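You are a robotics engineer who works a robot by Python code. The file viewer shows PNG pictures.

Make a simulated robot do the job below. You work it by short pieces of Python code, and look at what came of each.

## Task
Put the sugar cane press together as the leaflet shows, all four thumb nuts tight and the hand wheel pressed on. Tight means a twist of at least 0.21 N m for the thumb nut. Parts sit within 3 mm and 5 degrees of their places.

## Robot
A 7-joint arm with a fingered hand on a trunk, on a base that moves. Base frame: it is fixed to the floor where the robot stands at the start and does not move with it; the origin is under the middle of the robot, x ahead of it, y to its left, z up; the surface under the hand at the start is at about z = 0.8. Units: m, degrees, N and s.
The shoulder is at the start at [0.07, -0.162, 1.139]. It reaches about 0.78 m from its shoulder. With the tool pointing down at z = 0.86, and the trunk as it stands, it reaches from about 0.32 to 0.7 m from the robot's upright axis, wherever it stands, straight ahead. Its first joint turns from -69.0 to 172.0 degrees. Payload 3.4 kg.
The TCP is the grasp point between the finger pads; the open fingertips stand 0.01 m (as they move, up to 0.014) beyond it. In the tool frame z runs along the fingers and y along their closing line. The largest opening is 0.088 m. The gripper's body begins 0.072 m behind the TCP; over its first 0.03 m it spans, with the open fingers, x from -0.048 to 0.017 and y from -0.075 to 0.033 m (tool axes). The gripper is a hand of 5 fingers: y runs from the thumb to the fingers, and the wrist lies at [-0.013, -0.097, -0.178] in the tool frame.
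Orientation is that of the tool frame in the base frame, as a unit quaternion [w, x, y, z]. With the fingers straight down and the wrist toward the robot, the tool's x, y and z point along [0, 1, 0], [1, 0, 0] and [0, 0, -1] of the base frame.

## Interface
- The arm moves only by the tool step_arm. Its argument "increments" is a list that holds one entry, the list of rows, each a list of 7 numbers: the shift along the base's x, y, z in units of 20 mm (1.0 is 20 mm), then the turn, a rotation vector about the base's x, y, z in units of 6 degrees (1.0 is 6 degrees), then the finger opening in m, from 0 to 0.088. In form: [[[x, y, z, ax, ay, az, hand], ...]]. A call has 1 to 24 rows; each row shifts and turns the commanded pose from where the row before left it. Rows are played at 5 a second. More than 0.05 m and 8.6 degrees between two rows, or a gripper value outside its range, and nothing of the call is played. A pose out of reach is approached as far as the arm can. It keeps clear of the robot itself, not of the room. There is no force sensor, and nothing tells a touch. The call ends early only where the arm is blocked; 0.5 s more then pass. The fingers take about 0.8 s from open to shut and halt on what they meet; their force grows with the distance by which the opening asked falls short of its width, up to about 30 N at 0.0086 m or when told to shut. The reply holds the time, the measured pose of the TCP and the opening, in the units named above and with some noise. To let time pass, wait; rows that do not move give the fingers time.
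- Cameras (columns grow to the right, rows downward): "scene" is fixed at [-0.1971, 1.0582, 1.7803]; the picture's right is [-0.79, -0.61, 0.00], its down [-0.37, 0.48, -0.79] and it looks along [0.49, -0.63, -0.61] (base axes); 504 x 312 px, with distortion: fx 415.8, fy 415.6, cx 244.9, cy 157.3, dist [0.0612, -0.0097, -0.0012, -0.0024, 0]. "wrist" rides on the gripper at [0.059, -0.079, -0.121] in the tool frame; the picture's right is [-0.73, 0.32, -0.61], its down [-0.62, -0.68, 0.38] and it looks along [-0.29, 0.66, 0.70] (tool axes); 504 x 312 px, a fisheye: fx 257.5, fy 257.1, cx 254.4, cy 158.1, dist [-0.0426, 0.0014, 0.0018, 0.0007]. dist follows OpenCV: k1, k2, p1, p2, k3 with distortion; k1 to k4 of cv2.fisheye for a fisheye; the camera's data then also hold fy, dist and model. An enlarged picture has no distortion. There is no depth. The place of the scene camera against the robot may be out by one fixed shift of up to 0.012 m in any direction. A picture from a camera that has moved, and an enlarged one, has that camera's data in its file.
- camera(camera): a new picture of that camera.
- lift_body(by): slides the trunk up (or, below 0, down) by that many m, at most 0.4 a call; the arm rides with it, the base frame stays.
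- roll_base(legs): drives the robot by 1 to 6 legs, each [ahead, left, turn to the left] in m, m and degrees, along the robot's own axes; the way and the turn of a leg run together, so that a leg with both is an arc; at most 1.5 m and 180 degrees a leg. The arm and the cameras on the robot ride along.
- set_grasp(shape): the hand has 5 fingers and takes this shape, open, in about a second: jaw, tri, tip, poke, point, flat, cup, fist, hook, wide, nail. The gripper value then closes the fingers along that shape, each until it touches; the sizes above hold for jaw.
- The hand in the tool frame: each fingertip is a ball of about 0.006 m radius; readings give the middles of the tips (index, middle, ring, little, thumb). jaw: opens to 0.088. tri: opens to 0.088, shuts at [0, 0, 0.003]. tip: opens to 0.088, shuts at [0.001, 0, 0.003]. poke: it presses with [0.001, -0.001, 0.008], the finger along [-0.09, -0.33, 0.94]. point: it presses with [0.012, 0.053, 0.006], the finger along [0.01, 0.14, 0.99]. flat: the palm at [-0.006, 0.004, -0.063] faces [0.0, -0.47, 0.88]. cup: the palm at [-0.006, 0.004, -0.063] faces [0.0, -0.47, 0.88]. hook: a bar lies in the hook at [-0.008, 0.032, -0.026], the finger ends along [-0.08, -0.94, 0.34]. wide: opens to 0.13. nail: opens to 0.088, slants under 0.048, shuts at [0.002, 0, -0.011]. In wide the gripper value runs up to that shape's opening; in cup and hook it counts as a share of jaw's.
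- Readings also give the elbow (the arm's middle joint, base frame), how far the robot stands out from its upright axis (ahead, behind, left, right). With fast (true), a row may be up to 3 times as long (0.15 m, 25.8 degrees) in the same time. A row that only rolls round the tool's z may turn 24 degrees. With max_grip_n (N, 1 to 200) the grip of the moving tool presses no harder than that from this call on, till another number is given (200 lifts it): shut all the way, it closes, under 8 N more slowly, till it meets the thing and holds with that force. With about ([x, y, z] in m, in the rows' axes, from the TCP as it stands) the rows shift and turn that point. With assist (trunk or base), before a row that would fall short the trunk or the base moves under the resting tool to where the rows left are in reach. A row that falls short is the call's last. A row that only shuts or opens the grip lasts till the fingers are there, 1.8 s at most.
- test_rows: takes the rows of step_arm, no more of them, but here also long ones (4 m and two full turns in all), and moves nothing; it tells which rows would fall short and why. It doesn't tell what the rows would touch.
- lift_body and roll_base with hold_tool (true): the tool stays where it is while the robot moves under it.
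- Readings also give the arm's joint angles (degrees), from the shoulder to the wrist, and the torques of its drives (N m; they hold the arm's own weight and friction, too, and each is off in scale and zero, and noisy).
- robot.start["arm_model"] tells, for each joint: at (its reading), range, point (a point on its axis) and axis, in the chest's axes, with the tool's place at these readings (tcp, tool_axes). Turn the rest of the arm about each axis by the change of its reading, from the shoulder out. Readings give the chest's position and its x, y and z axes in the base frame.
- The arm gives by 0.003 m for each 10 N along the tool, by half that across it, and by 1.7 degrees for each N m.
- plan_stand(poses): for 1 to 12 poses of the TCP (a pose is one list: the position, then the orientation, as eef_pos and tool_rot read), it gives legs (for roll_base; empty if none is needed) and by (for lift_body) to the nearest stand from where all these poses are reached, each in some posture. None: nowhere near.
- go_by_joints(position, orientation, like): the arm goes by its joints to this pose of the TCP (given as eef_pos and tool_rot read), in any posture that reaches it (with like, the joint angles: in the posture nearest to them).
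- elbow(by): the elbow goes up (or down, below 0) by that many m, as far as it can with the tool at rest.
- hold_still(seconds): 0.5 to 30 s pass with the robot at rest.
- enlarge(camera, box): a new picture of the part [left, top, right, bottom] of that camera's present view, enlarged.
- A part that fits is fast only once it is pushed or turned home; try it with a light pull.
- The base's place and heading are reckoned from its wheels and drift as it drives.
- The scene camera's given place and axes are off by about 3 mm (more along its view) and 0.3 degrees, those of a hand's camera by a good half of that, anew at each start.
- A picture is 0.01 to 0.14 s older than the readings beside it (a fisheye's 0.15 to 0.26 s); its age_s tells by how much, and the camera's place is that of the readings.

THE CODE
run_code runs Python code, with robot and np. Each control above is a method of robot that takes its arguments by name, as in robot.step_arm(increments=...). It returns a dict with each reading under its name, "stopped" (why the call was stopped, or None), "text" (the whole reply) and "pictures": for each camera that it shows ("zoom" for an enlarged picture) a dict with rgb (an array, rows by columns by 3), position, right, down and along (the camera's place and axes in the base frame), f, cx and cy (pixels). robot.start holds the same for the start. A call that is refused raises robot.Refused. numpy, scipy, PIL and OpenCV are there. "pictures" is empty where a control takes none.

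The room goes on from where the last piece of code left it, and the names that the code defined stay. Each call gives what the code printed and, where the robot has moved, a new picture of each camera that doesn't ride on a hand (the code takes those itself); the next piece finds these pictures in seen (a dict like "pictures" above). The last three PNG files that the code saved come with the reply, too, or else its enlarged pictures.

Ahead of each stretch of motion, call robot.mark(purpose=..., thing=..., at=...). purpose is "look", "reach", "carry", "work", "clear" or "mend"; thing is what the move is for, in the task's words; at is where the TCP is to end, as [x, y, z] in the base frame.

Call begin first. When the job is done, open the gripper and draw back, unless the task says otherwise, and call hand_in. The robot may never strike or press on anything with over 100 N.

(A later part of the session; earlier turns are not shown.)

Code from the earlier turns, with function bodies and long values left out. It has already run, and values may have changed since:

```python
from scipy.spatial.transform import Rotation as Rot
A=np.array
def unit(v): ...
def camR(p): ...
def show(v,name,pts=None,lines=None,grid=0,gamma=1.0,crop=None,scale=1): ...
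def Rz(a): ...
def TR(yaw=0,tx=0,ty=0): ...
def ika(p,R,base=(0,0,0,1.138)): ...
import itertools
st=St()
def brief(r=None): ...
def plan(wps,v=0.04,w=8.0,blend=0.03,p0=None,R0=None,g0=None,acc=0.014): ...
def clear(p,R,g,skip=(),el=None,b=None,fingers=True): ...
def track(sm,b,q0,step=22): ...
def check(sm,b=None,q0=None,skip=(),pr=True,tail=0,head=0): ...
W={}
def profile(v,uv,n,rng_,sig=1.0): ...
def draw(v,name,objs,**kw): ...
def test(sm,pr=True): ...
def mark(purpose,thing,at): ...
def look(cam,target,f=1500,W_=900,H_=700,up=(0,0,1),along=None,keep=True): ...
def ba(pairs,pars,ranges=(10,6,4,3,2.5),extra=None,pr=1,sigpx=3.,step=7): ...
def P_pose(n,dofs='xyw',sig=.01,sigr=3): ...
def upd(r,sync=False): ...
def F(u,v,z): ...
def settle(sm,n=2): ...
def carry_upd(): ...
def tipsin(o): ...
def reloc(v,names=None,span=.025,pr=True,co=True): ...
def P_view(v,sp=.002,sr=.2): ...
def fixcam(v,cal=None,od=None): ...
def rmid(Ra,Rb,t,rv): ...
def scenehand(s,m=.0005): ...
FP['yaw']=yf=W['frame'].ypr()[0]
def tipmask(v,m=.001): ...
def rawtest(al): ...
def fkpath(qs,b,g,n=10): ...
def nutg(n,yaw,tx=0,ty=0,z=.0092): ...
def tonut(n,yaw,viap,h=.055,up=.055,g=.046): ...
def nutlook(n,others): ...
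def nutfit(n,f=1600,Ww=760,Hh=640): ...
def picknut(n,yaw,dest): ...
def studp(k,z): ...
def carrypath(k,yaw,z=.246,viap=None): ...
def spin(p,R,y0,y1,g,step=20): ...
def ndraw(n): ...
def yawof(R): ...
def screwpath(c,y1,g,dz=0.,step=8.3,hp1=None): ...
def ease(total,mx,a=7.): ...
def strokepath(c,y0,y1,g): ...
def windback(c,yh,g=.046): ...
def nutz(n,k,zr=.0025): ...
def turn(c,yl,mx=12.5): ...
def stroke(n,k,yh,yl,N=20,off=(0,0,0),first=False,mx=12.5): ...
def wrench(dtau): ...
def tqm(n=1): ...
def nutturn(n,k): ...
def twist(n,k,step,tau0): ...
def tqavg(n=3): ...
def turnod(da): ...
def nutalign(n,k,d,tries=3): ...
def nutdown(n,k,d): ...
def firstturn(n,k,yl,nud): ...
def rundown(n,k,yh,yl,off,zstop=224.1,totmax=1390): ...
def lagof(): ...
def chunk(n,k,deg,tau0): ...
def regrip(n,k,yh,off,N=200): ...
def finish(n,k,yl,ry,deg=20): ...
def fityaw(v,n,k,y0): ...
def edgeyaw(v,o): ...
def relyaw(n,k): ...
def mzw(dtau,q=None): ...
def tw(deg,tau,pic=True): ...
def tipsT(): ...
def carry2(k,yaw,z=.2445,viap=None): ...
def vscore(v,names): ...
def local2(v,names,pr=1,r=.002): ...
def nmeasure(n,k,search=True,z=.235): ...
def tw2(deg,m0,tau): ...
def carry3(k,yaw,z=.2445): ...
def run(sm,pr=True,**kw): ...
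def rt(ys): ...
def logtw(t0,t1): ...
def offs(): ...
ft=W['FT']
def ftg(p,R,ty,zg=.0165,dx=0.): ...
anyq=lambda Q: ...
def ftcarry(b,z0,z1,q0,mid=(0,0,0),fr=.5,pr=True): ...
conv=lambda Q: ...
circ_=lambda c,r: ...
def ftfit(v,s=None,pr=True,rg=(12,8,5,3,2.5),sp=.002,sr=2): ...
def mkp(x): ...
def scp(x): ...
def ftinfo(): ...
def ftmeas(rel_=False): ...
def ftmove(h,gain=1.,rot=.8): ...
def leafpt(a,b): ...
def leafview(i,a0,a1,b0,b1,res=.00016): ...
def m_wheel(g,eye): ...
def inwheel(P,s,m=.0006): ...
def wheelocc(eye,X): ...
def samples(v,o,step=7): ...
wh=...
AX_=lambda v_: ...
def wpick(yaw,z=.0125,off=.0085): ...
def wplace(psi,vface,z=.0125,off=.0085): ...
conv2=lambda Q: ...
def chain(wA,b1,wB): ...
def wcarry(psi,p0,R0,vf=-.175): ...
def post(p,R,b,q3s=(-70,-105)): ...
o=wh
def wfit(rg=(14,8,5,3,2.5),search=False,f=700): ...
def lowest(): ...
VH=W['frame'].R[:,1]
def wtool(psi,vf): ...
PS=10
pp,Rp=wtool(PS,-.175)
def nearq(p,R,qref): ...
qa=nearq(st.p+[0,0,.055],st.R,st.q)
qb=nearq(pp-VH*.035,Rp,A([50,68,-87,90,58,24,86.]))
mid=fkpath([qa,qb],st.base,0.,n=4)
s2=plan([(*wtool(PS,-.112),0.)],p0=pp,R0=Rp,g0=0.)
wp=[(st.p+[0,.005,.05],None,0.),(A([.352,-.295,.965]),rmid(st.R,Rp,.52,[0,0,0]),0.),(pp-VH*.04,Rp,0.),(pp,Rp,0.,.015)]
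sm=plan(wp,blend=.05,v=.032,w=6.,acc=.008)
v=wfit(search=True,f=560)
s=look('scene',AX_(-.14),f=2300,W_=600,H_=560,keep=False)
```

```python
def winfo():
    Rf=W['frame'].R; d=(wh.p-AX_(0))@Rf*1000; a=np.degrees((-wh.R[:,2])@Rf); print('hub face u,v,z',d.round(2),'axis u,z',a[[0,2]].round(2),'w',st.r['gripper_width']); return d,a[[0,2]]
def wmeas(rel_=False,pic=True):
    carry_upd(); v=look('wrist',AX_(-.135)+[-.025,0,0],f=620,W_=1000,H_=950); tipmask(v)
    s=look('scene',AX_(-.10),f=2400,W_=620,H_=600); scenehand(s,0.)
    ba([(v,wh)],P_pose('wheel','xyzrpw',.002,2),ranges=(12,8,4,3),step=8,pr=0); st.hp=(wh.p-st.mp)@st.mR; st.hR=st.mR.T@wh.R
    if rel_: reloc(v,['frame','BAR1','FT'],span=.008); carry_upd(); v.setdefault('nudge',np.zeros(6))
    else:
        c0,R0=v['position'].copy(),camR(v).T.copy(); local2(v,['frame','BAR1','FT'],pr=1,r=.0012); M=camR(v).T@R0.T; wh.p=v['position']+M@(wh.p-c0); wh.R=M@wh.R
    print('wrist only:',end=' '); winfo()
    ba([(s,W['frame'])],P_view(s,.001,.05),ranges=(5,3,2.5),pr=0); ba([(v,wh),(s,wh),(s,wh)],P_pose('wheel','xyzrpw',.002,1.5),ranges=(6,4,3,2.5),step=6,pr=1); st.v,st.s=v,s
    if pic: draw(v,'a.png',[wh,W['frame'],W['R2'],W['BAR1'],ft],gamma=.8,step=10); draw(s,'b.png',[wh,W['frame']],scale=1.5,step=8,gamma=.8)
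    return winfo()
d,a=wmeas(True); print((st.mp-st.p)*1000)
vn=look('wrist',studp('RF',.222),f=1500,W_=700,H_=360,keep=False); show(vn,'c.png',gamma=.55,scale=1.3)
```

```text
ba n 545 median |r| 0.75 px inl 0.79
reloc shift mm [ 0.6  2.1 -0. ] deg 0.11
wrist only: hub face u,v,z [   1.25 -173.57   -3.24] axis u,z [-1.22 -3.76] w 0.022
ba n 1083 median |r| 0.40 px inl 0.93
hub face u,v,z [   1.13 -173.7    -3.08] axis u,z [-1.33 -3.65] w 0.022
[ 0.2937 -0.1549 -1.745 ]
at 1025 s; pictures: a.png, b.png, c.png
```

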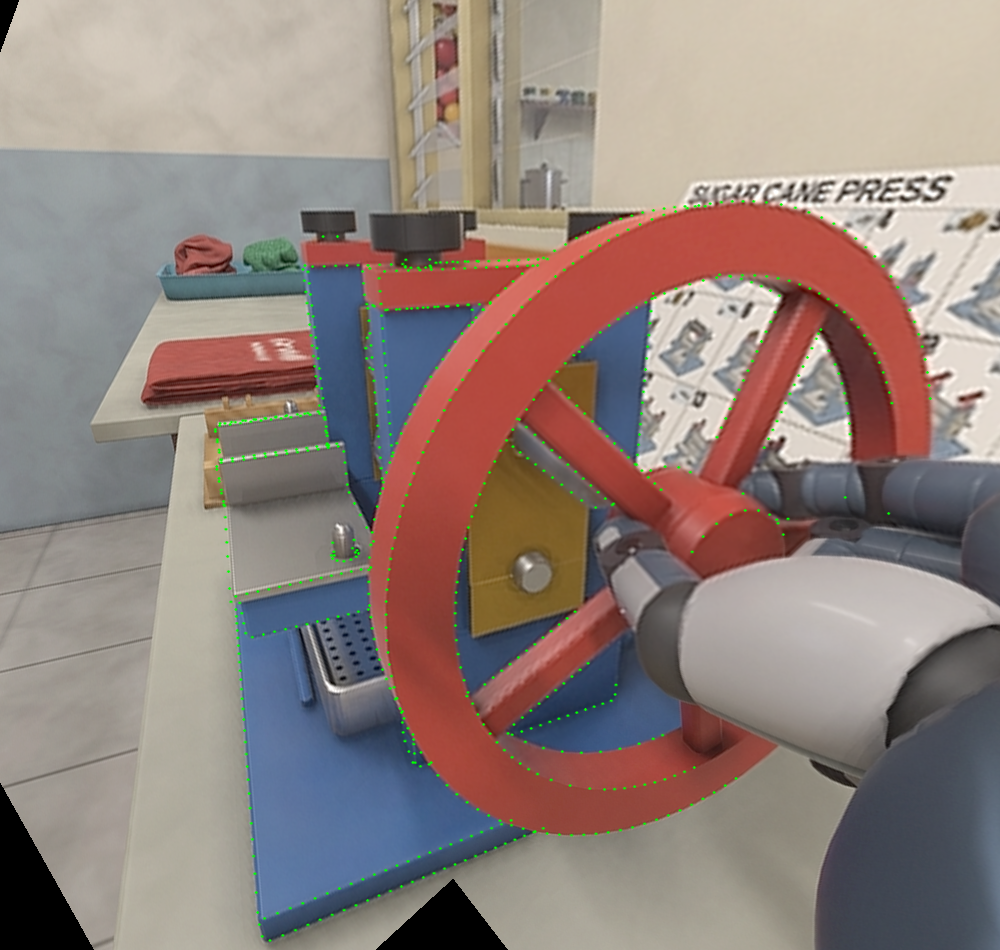

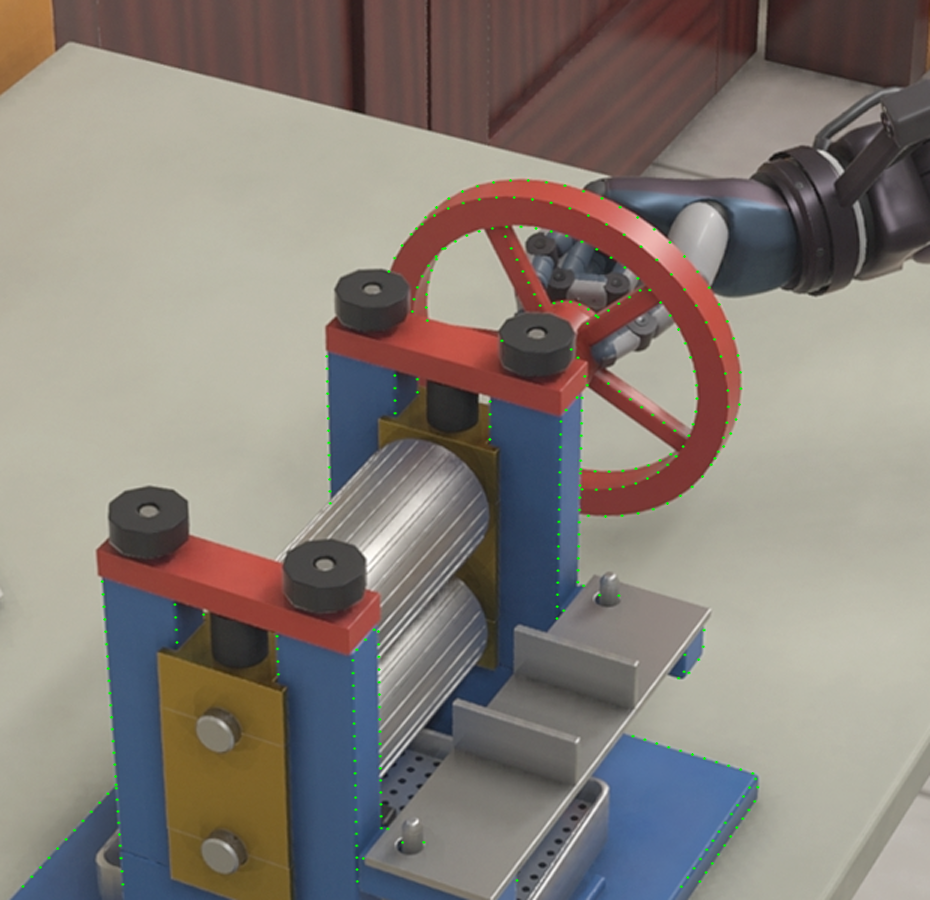

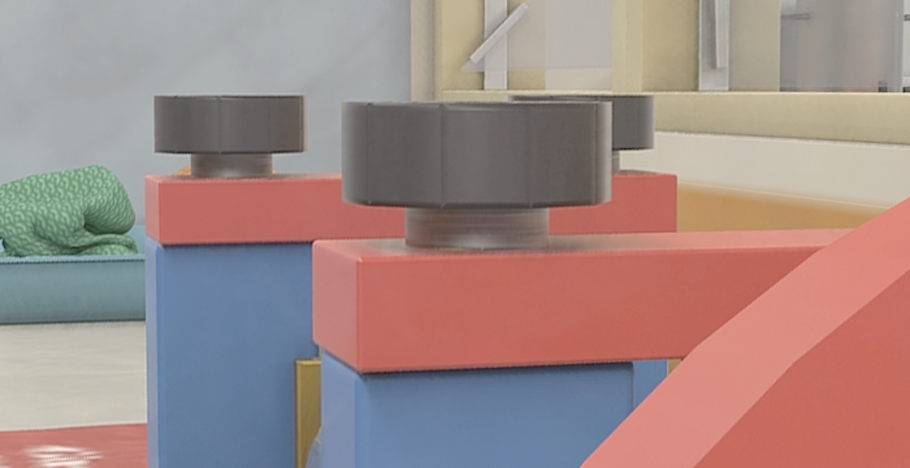

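```python
def wmove(vf,gain=1.,rot=.9,du=0.,dz=0.,rows=3):
    Rf=W['frame'].R; M=Rot.from_rotvec(np.cross(wh.R[:,2],-VH)*rot).as_matrix(); d=((AX_(vf)+Rf@[du,0,dz]-wh.p)@Rf*[gain,1,gain])@Rf.T
    tp=wh.p-wh.R@st.hR.T@st.hp; dp=wh.p+d+M@(tp-wh.p)-tp; p1=st.p+dp; R1=M@st.R; lat=dp-VH*(d@VH)
    sm=plan([(st.p+lat+VH*(d@VH)*.5,R1,0.),(p1,R1,0.,.006)],blend=.005,v=.01,w=3) if np.linalg.norm(dp)>.008 else [(p1,R1,0.)]
    run(settle(sm,rows),pr=False)
wmove(-.1545); d,a=wmeas()
vz=look('wrist',AX_(-.135),f=1500,W_=800,H_=700,keep=False); tipmask(vz); vz['nudge']=st.v['nudge'].copy(); fixcam(vz); draw(vz,'c.png',[wh,W['R2']],gamma=.6,step=9)
```

```text
[(np.float32(7.38), [0.1, 0.7, -0.8])]
wrist only: hub face u,v,z [   0.45 -154.76    1.6 ] axis u,z [-0.18 -0.64] w 0.022
ba n 1103 median |r| 0.40 px inl 0.95
hub face u,v,z [   0.33 -154.87    1.7 ] axis u,z [-0.29 -0.56] w 0.022
at 1027 s; pictures: scene, a.png, b.png, c.png
```

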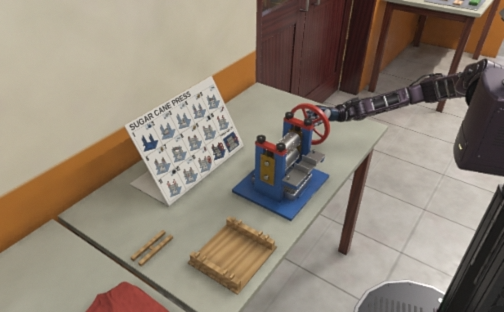

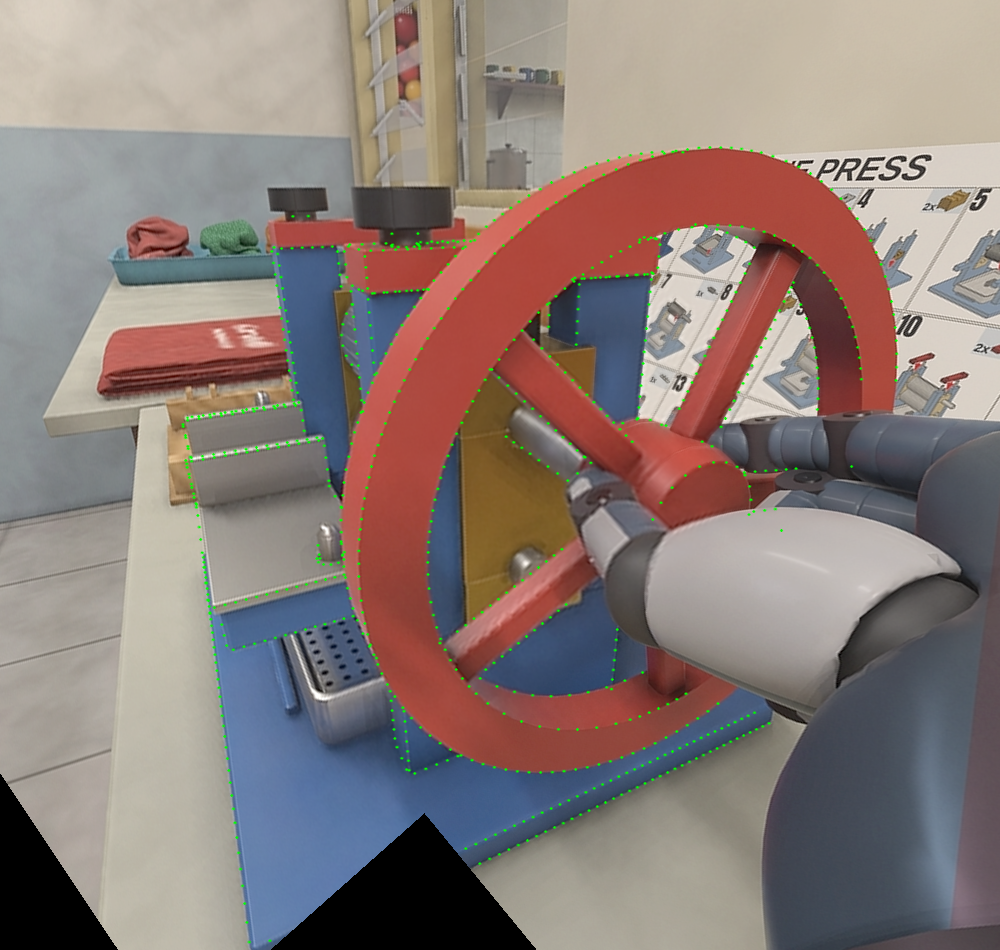

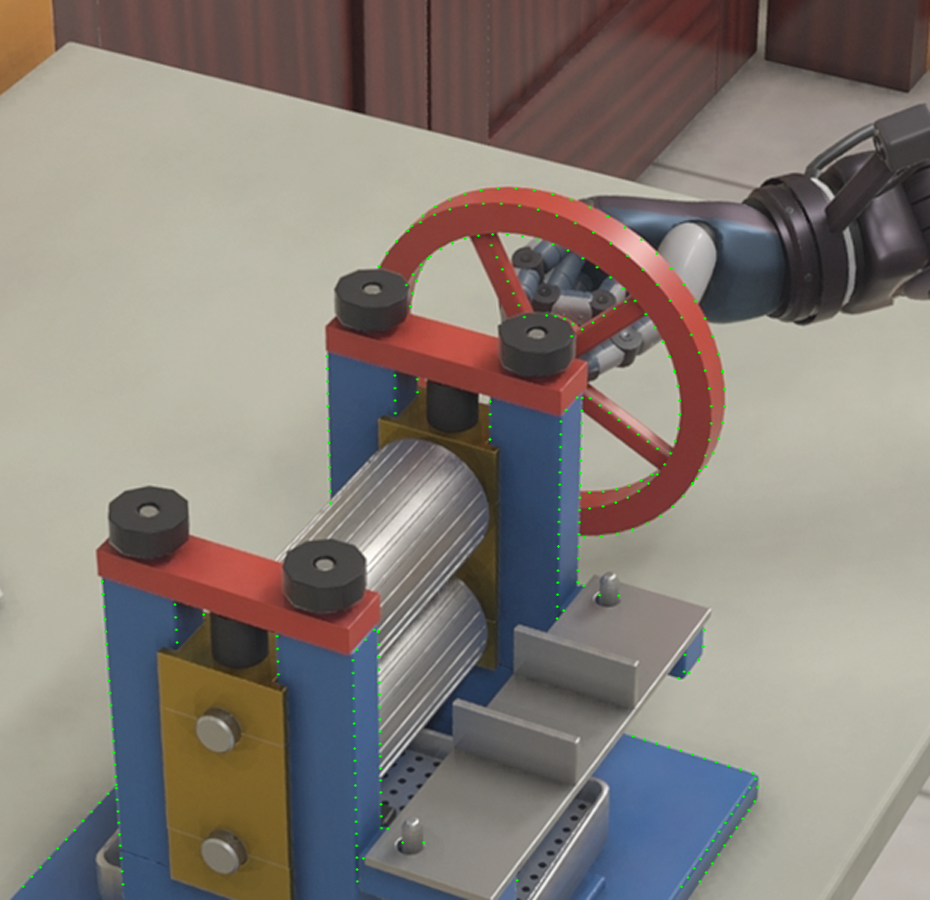

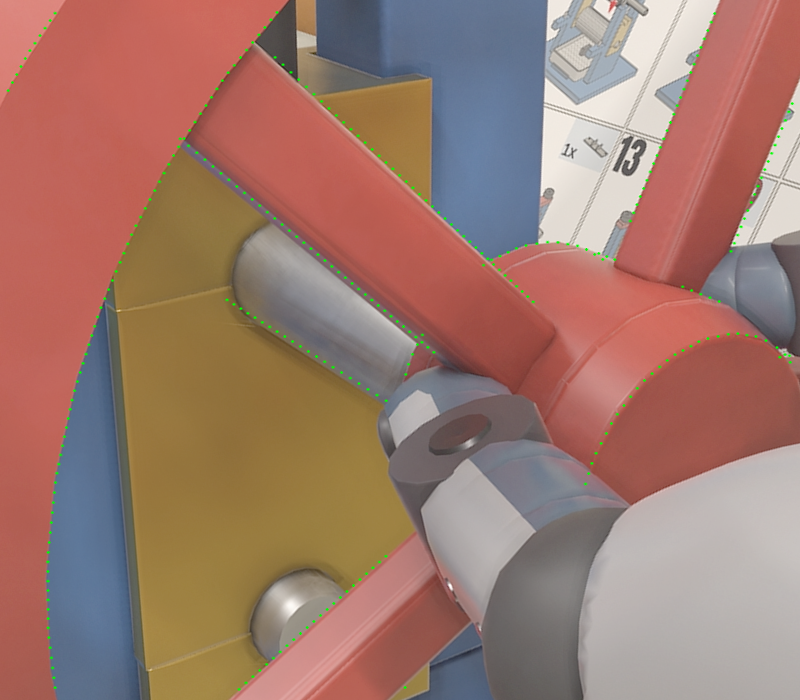

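```python
wmove(-.1522,gain=.8,rot=.5,dz=.0003); d,a=wmeas(pic=False); draw(st.v,'a.png',[wh,W['R2']],gamma=.8,step=12,crop=(330,250,850,700),scale=1.4)
```

```text
[(np.float32(7.29), [0.9, 0.5, -0.6])]
wrist only: hub face u,v,z [   0.3  -151.35    0.27] axis u,z [ 0.36 -0.47] w 0.022
ba n 1088 median |r| 0.30 px inl 0.96
hub face u,v,z [   0.22 -151.42    0.33] axis u,z [ 0.29 -0.41] w 0.022
at 1028 s; pictures: scene, a.png
```

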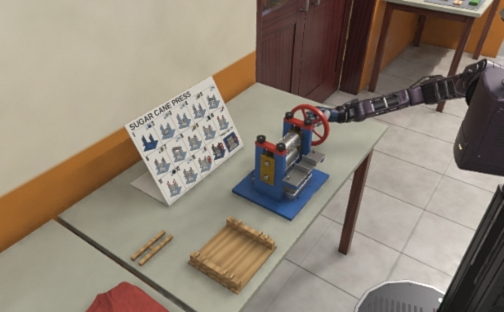

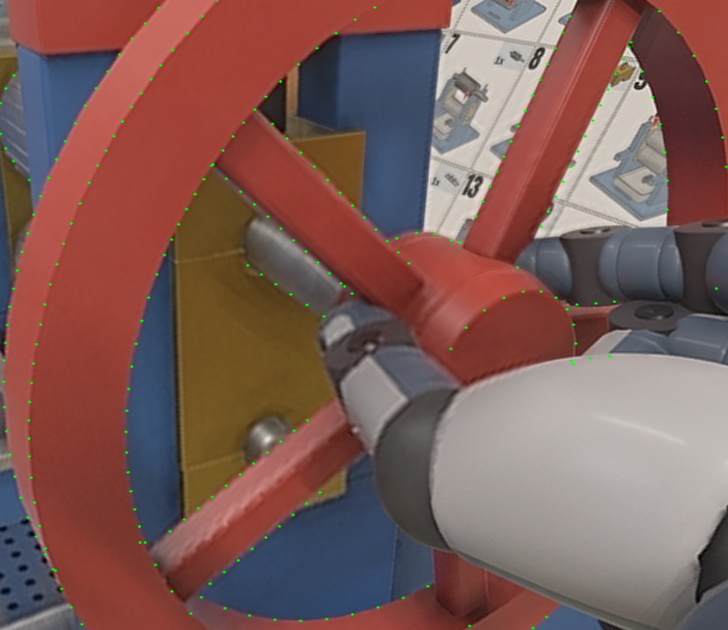

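```python
def rollv(name='b.png'):
    o=W['R2']; s=look('scene',F(0,0.02,.165),f=2500,W_=520,H_=500,keep=False); scenehand(s); ba([(s,W['frame'])],P_view(s,.003,.03),ranges=(6,4,3,2.5),pr=0); ds=np.arange(-6,8.1,.5); out=[]
    for d in ds:
        o.p=F(0,d/1000,.1625); idx,ts,uv,n_=samples(s,o,2); E,_=o.geo(s['position']); k_=np.abs((E[idx,1]-E[idx,0])@o.R[:,1])<1e-4
        out.append(profile(s,uv[k_],n_[k_],1)[1][:,1:-1].mean())
    i=int(np.argmax(out)); d=ds[i]
    if 0<i<len(ds)-1: d+=.25*(out[i-1]-out[i+1])/(out[i-1]-2*out[i]+out[i+1])
    o.p=F(0,d/1000,.1625); print('roller v %.1f'%d,'frame shift',(-s['nudge'][:3]*1000).round(1))
    if name: draw(s,name,[o],scale=1.8,step=7,gamma=.8)
    return d
def push(dv,step=.003,pic=True):
    nn=int(np.ceil(abs(dv)/step)); run(settle([(st.p+VH*dv*(i+1)/nn,st.R,st.g) for i in range(nn)],3),pr=False)
    f,m=wrench(tqm()-tauW); print('t',st.r['time_s'],'F',(f@W['frame'].R).round(1),'dp',((st.mp-st.p)@W['frame'].R*1000).round(1))
rollv(None); tauW=tqm(); dpW=(st.mp-st.p)@W['frame'].R*1000; print(dpW)
mark('work','hand wheel',st.p+VH*.025); push(.009); d,a=wmeas(pic=False); print((st.hp*1000).round(1)); rollv(); draw(st.v,'a.png',[wh,W['R2']],gamma=.8,step=12,crop=(330,250,850,700),scale=1.4)
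```

```text
roller v -0.4 frame shift [-0.2  0.1 -0.4]
[0.8732 0.9408 0.6416]
t 1029.7 F [-2.9 -0.4  1.3] dp [-1.2  1.5 -0.4]
[(np.float32(7.31), [1.0, -0.7, -0.1])]
wrist only: hub face u,v,z [  -0.42 -141.99   -0.21] axis u,z [ 0.38 -1.06] w 0.0221
ba n 1059 median |r| 0.39 px inl 0.95
hub face u,v,z [  -0.5  -142.05   -0.18] axis u,z [ 0.31 -1.02] w 0.0221
[-8.   1.6 17. ]
roller v -0.5 frame shift [-0.2  0.1 -0.3]
at 1030 s; pictures: scene, b.png, a.png
```

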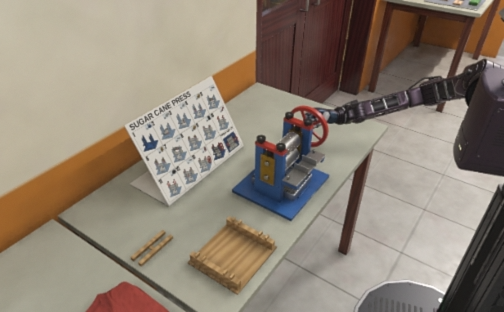

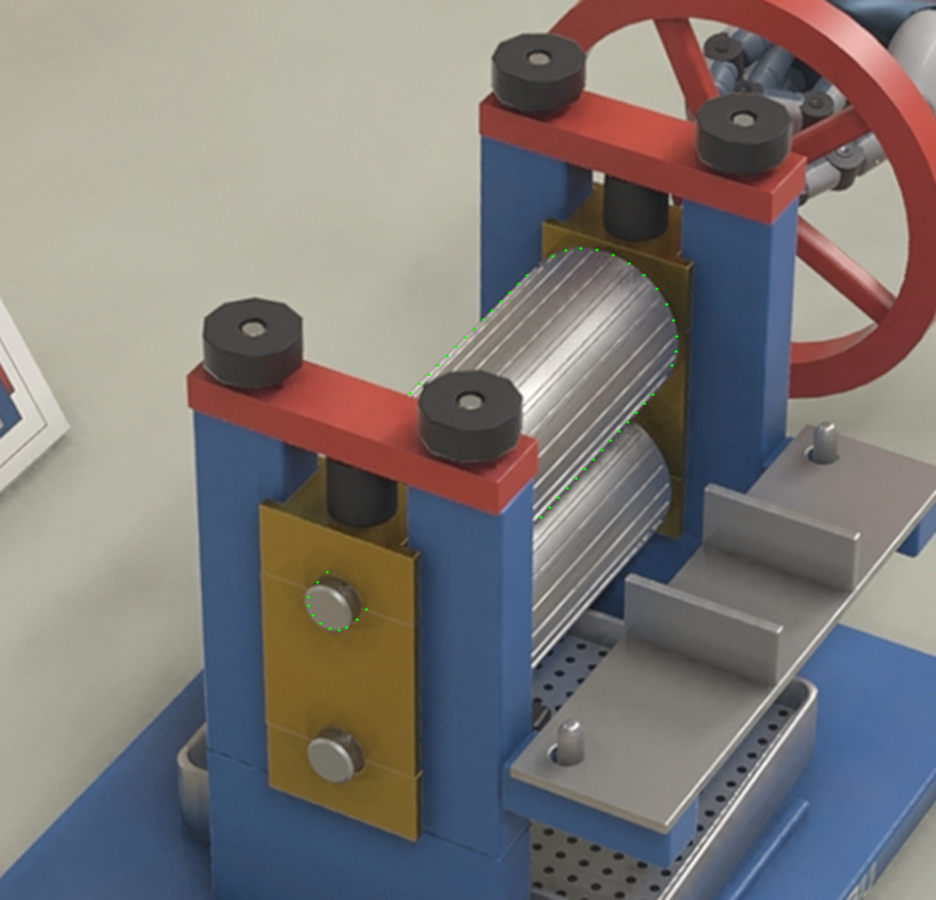

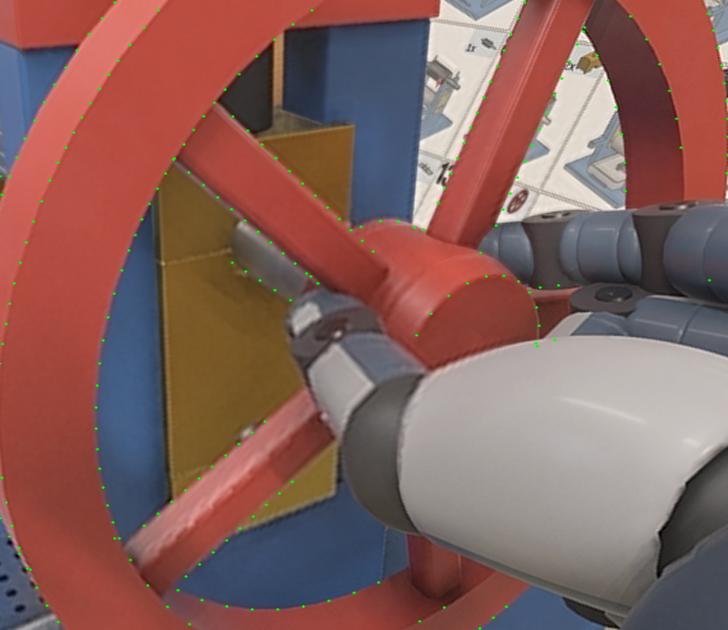

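```python
def wstate():
    d,a=wmeas(pic=False); rv=rollv(); print('depth on shaft %.1f'%(d[1]-rv+150.1),'in hand',(st.hp*1000).round(1)); draw(st.v,'a.png',[wh,W['R2']],gamma=.8,step=12,crop=(300,230,850,700),scale=1.3); return d,rv
push(.009); d,rv=wstate()
```

```text
t 1031.1 F [0.9 1.5 1.1] dp [-0.5 -0.1  0.2]
[(np.float32(7.25), [0.1, 0.3, -0.3])]
wrist only: hub face u,v,z [  -0.61 -134.29   -0.93] axis u,z [ 0.46 -3.56] w 0.0217
ba n 1055 median |r| 0.31 px inl 0.95
hub face u,v,z [  -0.63 -134.33   -0.89] axis u,z [ 0.43 -3.54] w 0.0217
roller v -0.5 frame shift [-0.2  0.1 -0.3]
depth on shaft 16.3 in hand [-9.3  1.7 16.7]
at 1031 s; pictures: scene, b.png, a.png
```

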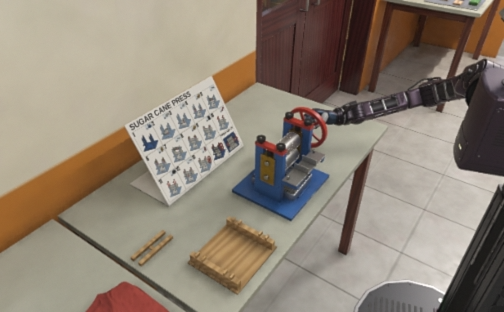

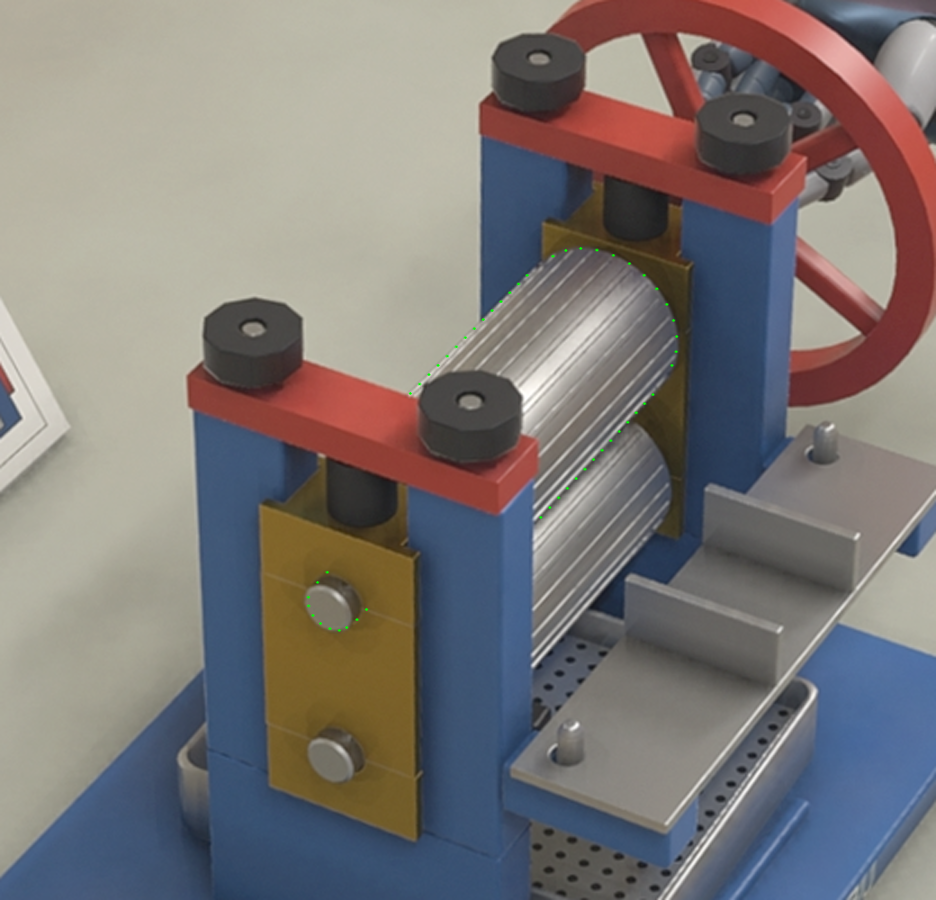

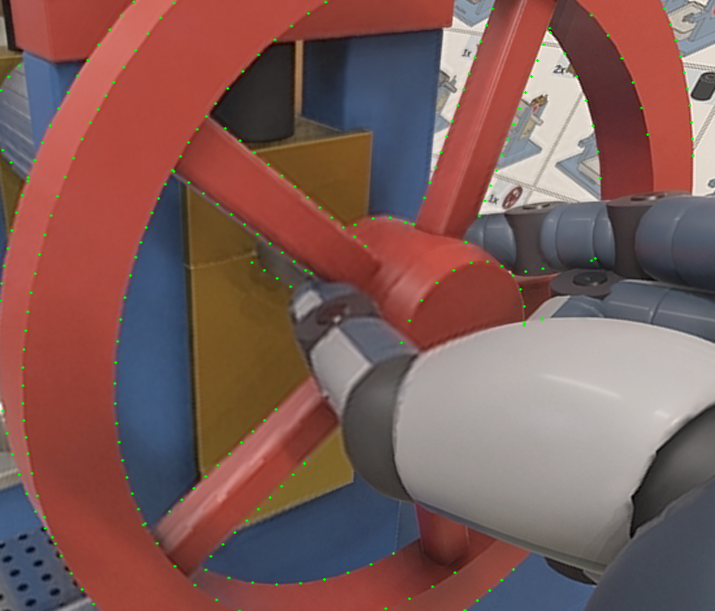

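```python
push(.006); d,rv=wstate(); print(tipsin(wh)[[0,4]].tolist(),tipsT())
```

```text
t 1032.2 F [ 0.6  2.3 -0.7] dp [0.4 0.7 0.8]
[(np.float32(7.05), [0.8, 0.8, -1.1])]
wrist only: hub face u,v,z [  -0.44 -128.28   -1.11] axis u,z [ 0.59 -3.14] w 0.0217
ba n 1043 median |r| 0.38 px inl 0.95
hub face u,v,z [  -0.56 -128.4    -1.  ] axis u,z [ 0.47 -3.04] w 0.0217
roller v -0.5 frame shift [-0.2  0.1 -0.2]
depth on shaft 22.2 in hand [-9.   1.5 16.7]
[[19.1, -8.9, 12.6], [-0.6, 19.4, 12.3]] [[-0.4, 18.9, 2.8], [-8.7, -1.1, -49.9], [-0.7, -15.6, 1.7]]
at 1032 s; pictures: scene, b.png, a.png
```

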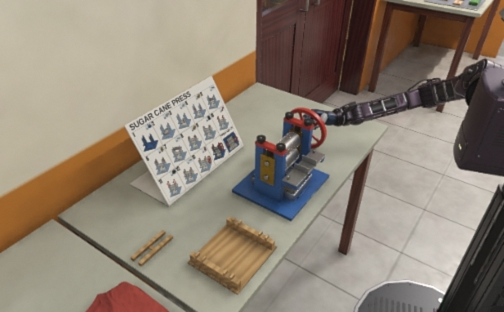

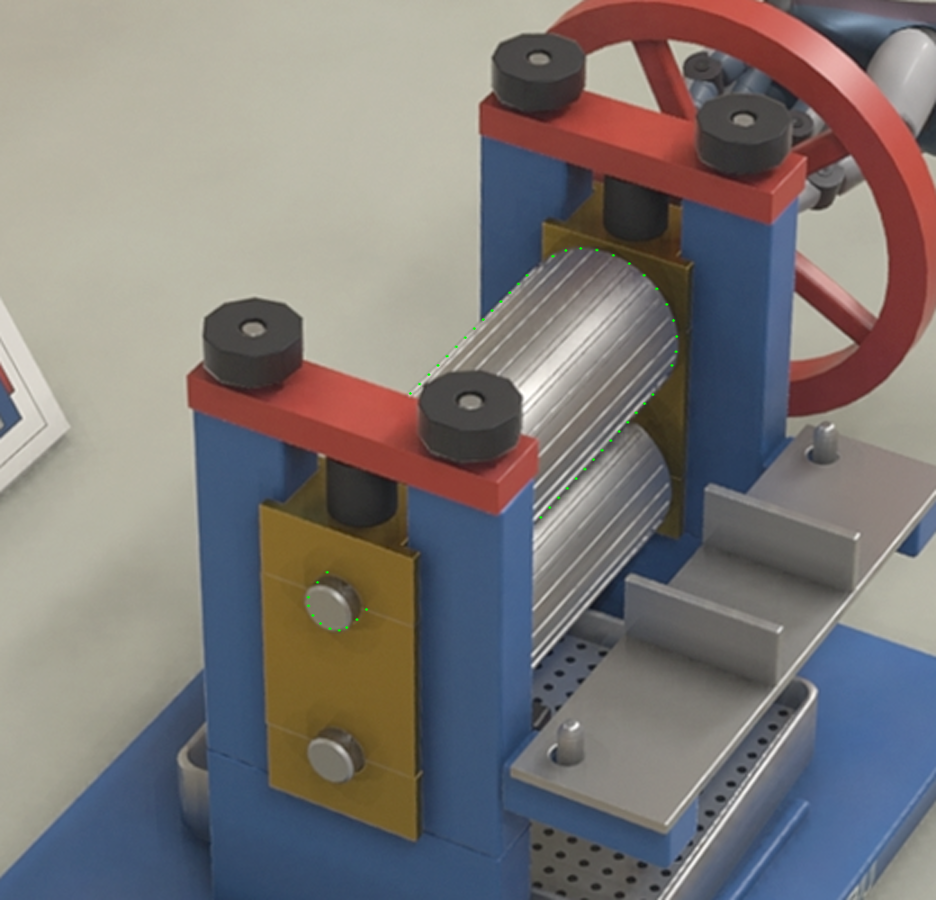

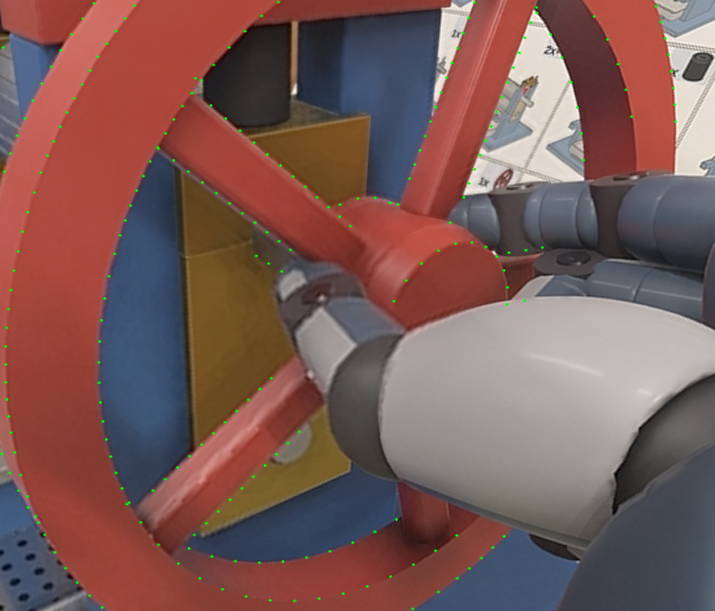

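```python
push(.005,step=.0025); d,rv=wstate(); print(tipsin(wh)[[0,4]].tolist(),tipsT())
```

```text
t 1033.3 F [ 1.3  5.6 -1.1] dp [-0.2 -2.9  0.3]
[(np.float32(7.13), [-0.3, 0.8, -0.1])]
wrist only: hub face u,v,z [  -0.63 -125.79   -1.11] axis u,z [ 0.47 -3.22] w 0.0217
ba n 1040 median |r| 0.34 px inl 0.95
hub face u,v,z [  -0.7  -125.85   -1.05] axis u,z [ 0.41 -3.16] w 0.0217
roller v 2.2 frame shift [-0.2  0.1 -0.3]
depth on shaft 22.1 in hand [-9.   1.5 16.5]
[[18.4, -8.8, 13.8], [-1.2, 19.7, 13.5]] [[-0.4, 18.9, 2.8], [-8.7, -1.1, -49.9], [-0.7, -15.6, 1.7]]
at 1033 s; pictures: scene, b.png, a.png
```

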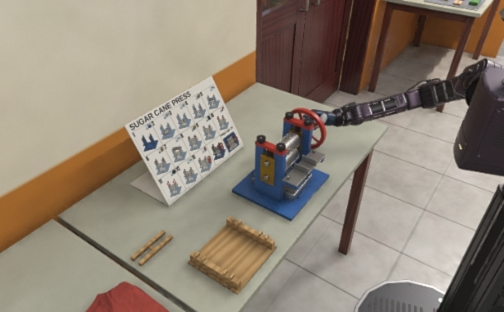

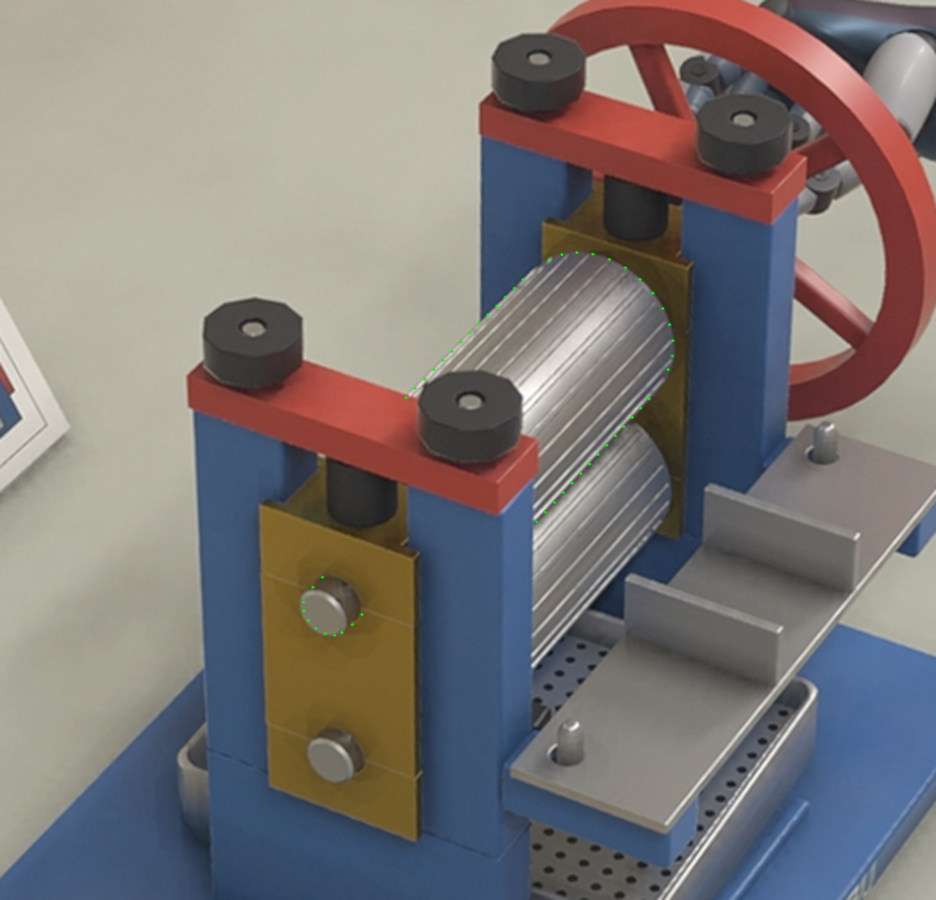

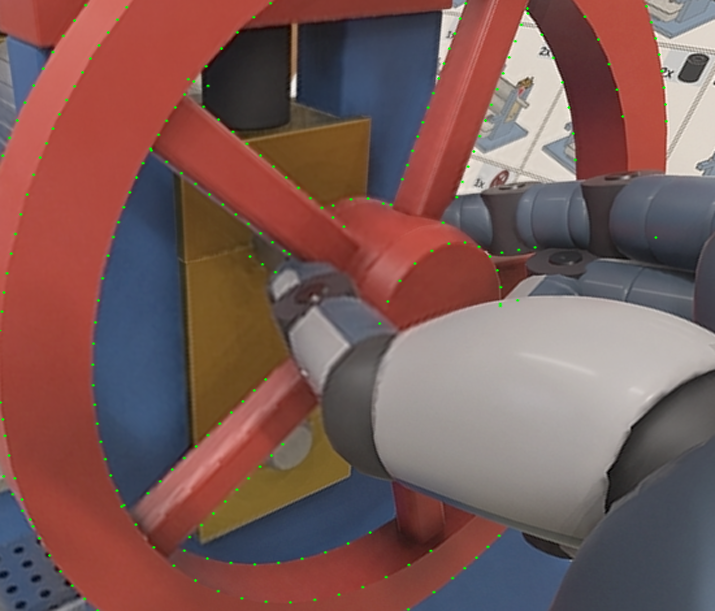

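```python
push(.008,step=.0027); d,rv=wstate(); print(tipsin(wh)[[0,4]].tolist(),tipsT())
```

```text
t 1034.6 F [ 0.3 15.5 -0.5] dp [ 1.4 -6.1  0.9]
[(np.float32(7.05), [0.2, 0.0, 0.1])]
wrist only: hub face u,v,z [  -0.29 -122.4    -0.46] axis u,z [ 0.26 -1.4 ] w 0.0216
ba n 1041 median |r| 0.45 px inl 0.93
hub face u,v,z [  -0.46 -122.53   -0.33] axis u,z [ 0.11 -1.25] w 0.0216
roller v 5.5 frame shift [-0.3  0.1 -0.4]
depth on shaft 22.1 in hand [-8.7  0.1 15.3]
[[18.4, -9.4, 12.1], [-1.0, 15.9, 12.3]] [[-0.7, 18.1, 2.7], [-8.7, -1.1, -49.9], [-2.8, -13.7, 1.4]]
at 1035 s; pictures: scene, b.png, a.png
```

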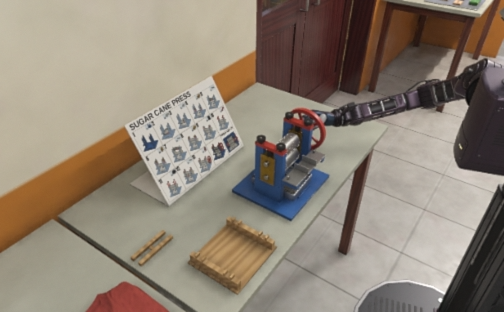

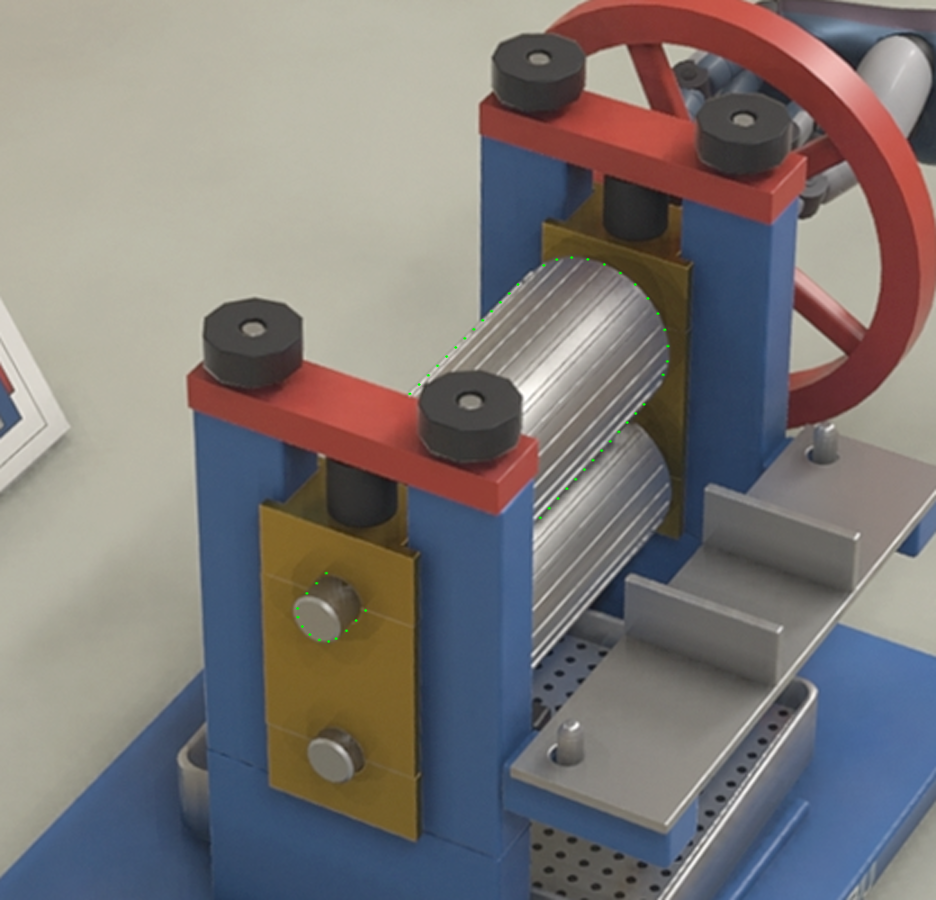

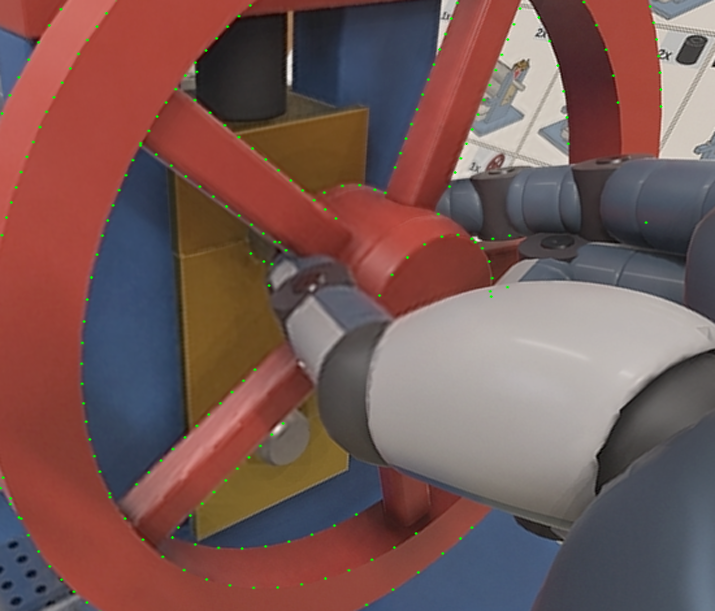

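```python
push(.003,step=.0015); d,rv=wstate(); print(tipsin(wh)[[0,4]].tolist(),tipsT())
```

```text
t 1035.8 F [ 0.4 18.9 -2.1] dp [ 1.1 -8.4  2.2]
[(np.float32(6.79), [0.8, 0.9, 0.4])]
wrist only: hub face u,v,z [  -0.48 -122.21   -0.47] axis u,z [ 0.18 -0.19] w 0.0206
ba n 1037 median |r| 0.43 px inl 0.95
hub face u,v,z [  -0.66 -122.36   -0.32] axis u,z [ 0.   -0.06] w 0.0206
roller v 5.3 frame shift [-0.3  0.1 -0.3]
depth on shaft 22.4 in hand [-8.8 -0.1 15.2]
[[19.8, -8.5, 11.1], [3.4, 18.0, 10.1]] [[-0.7, 18.1, 2.7], [-8.7, -1.1, -49.9], [0.7, -13.1, 2.5]]
at 1036 s; pictures: scene, b.png, a.png
```

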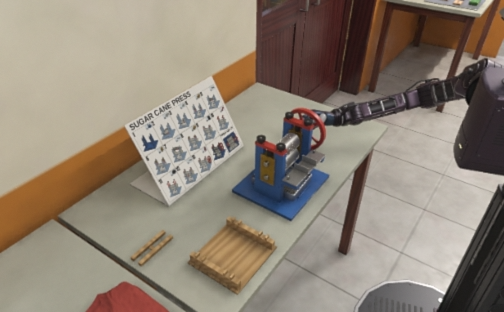

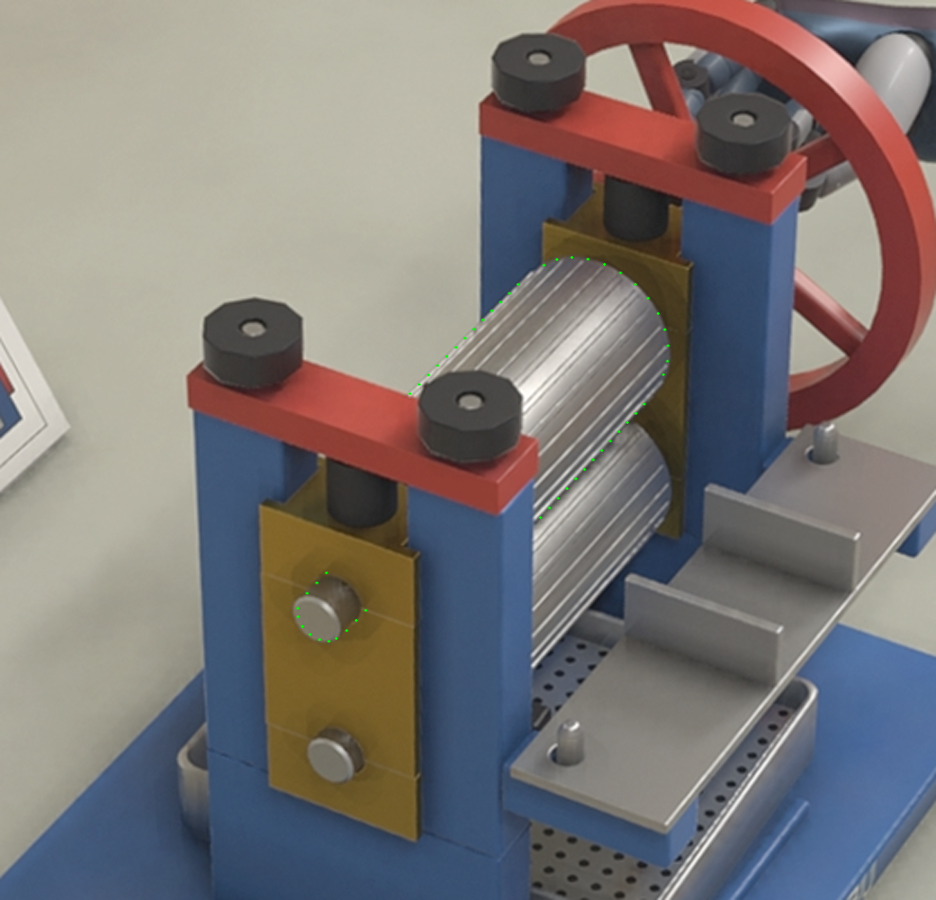

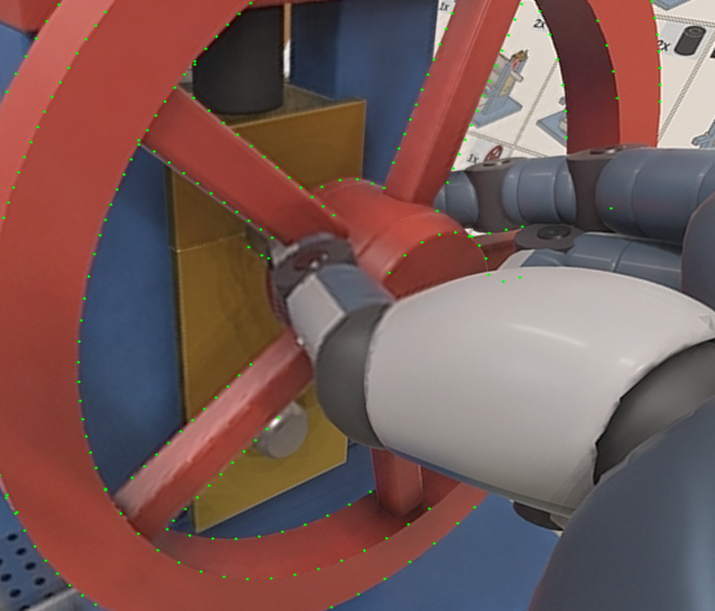

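```python
push(-.0145,step=.003); d,rv=wstate(); print(tipsin(wh)[[0,4]].tolist(),tipsT())
```

```text
t 1037.5 F [-5.5 -5.  -2. ] dp [ 1.6  5.4 -0.2]
[(np.float32(7.03), [-0.1, 0.0, -1.0])]
wrist only: hub face u,v,z [  -1.02 -122.68   -0.49] axis u,z [ 0.39 -0.06] w 0.02
ba n 1049 median |r| 0.39 px inl 0.96
hub face u,v,z [  -1.15 -122.8    -0.38] axis u,z [0.26 0.04] w 0.02
roller v 4.9 frame shift [-0.3  0.1 -0.3]
depth on shaft 22.4 in hand [-8.2  0.1 15.5]
[[18.4, -9.9, 11.3], [1.4, 16.2, 10.4]] [[-0.7, 18.1, 2.7], [-8.7, -1.1, -49.9], [0.7, -13.1, 2.5]]
at 1038 s; pictures: scene, b.png, a.png
```

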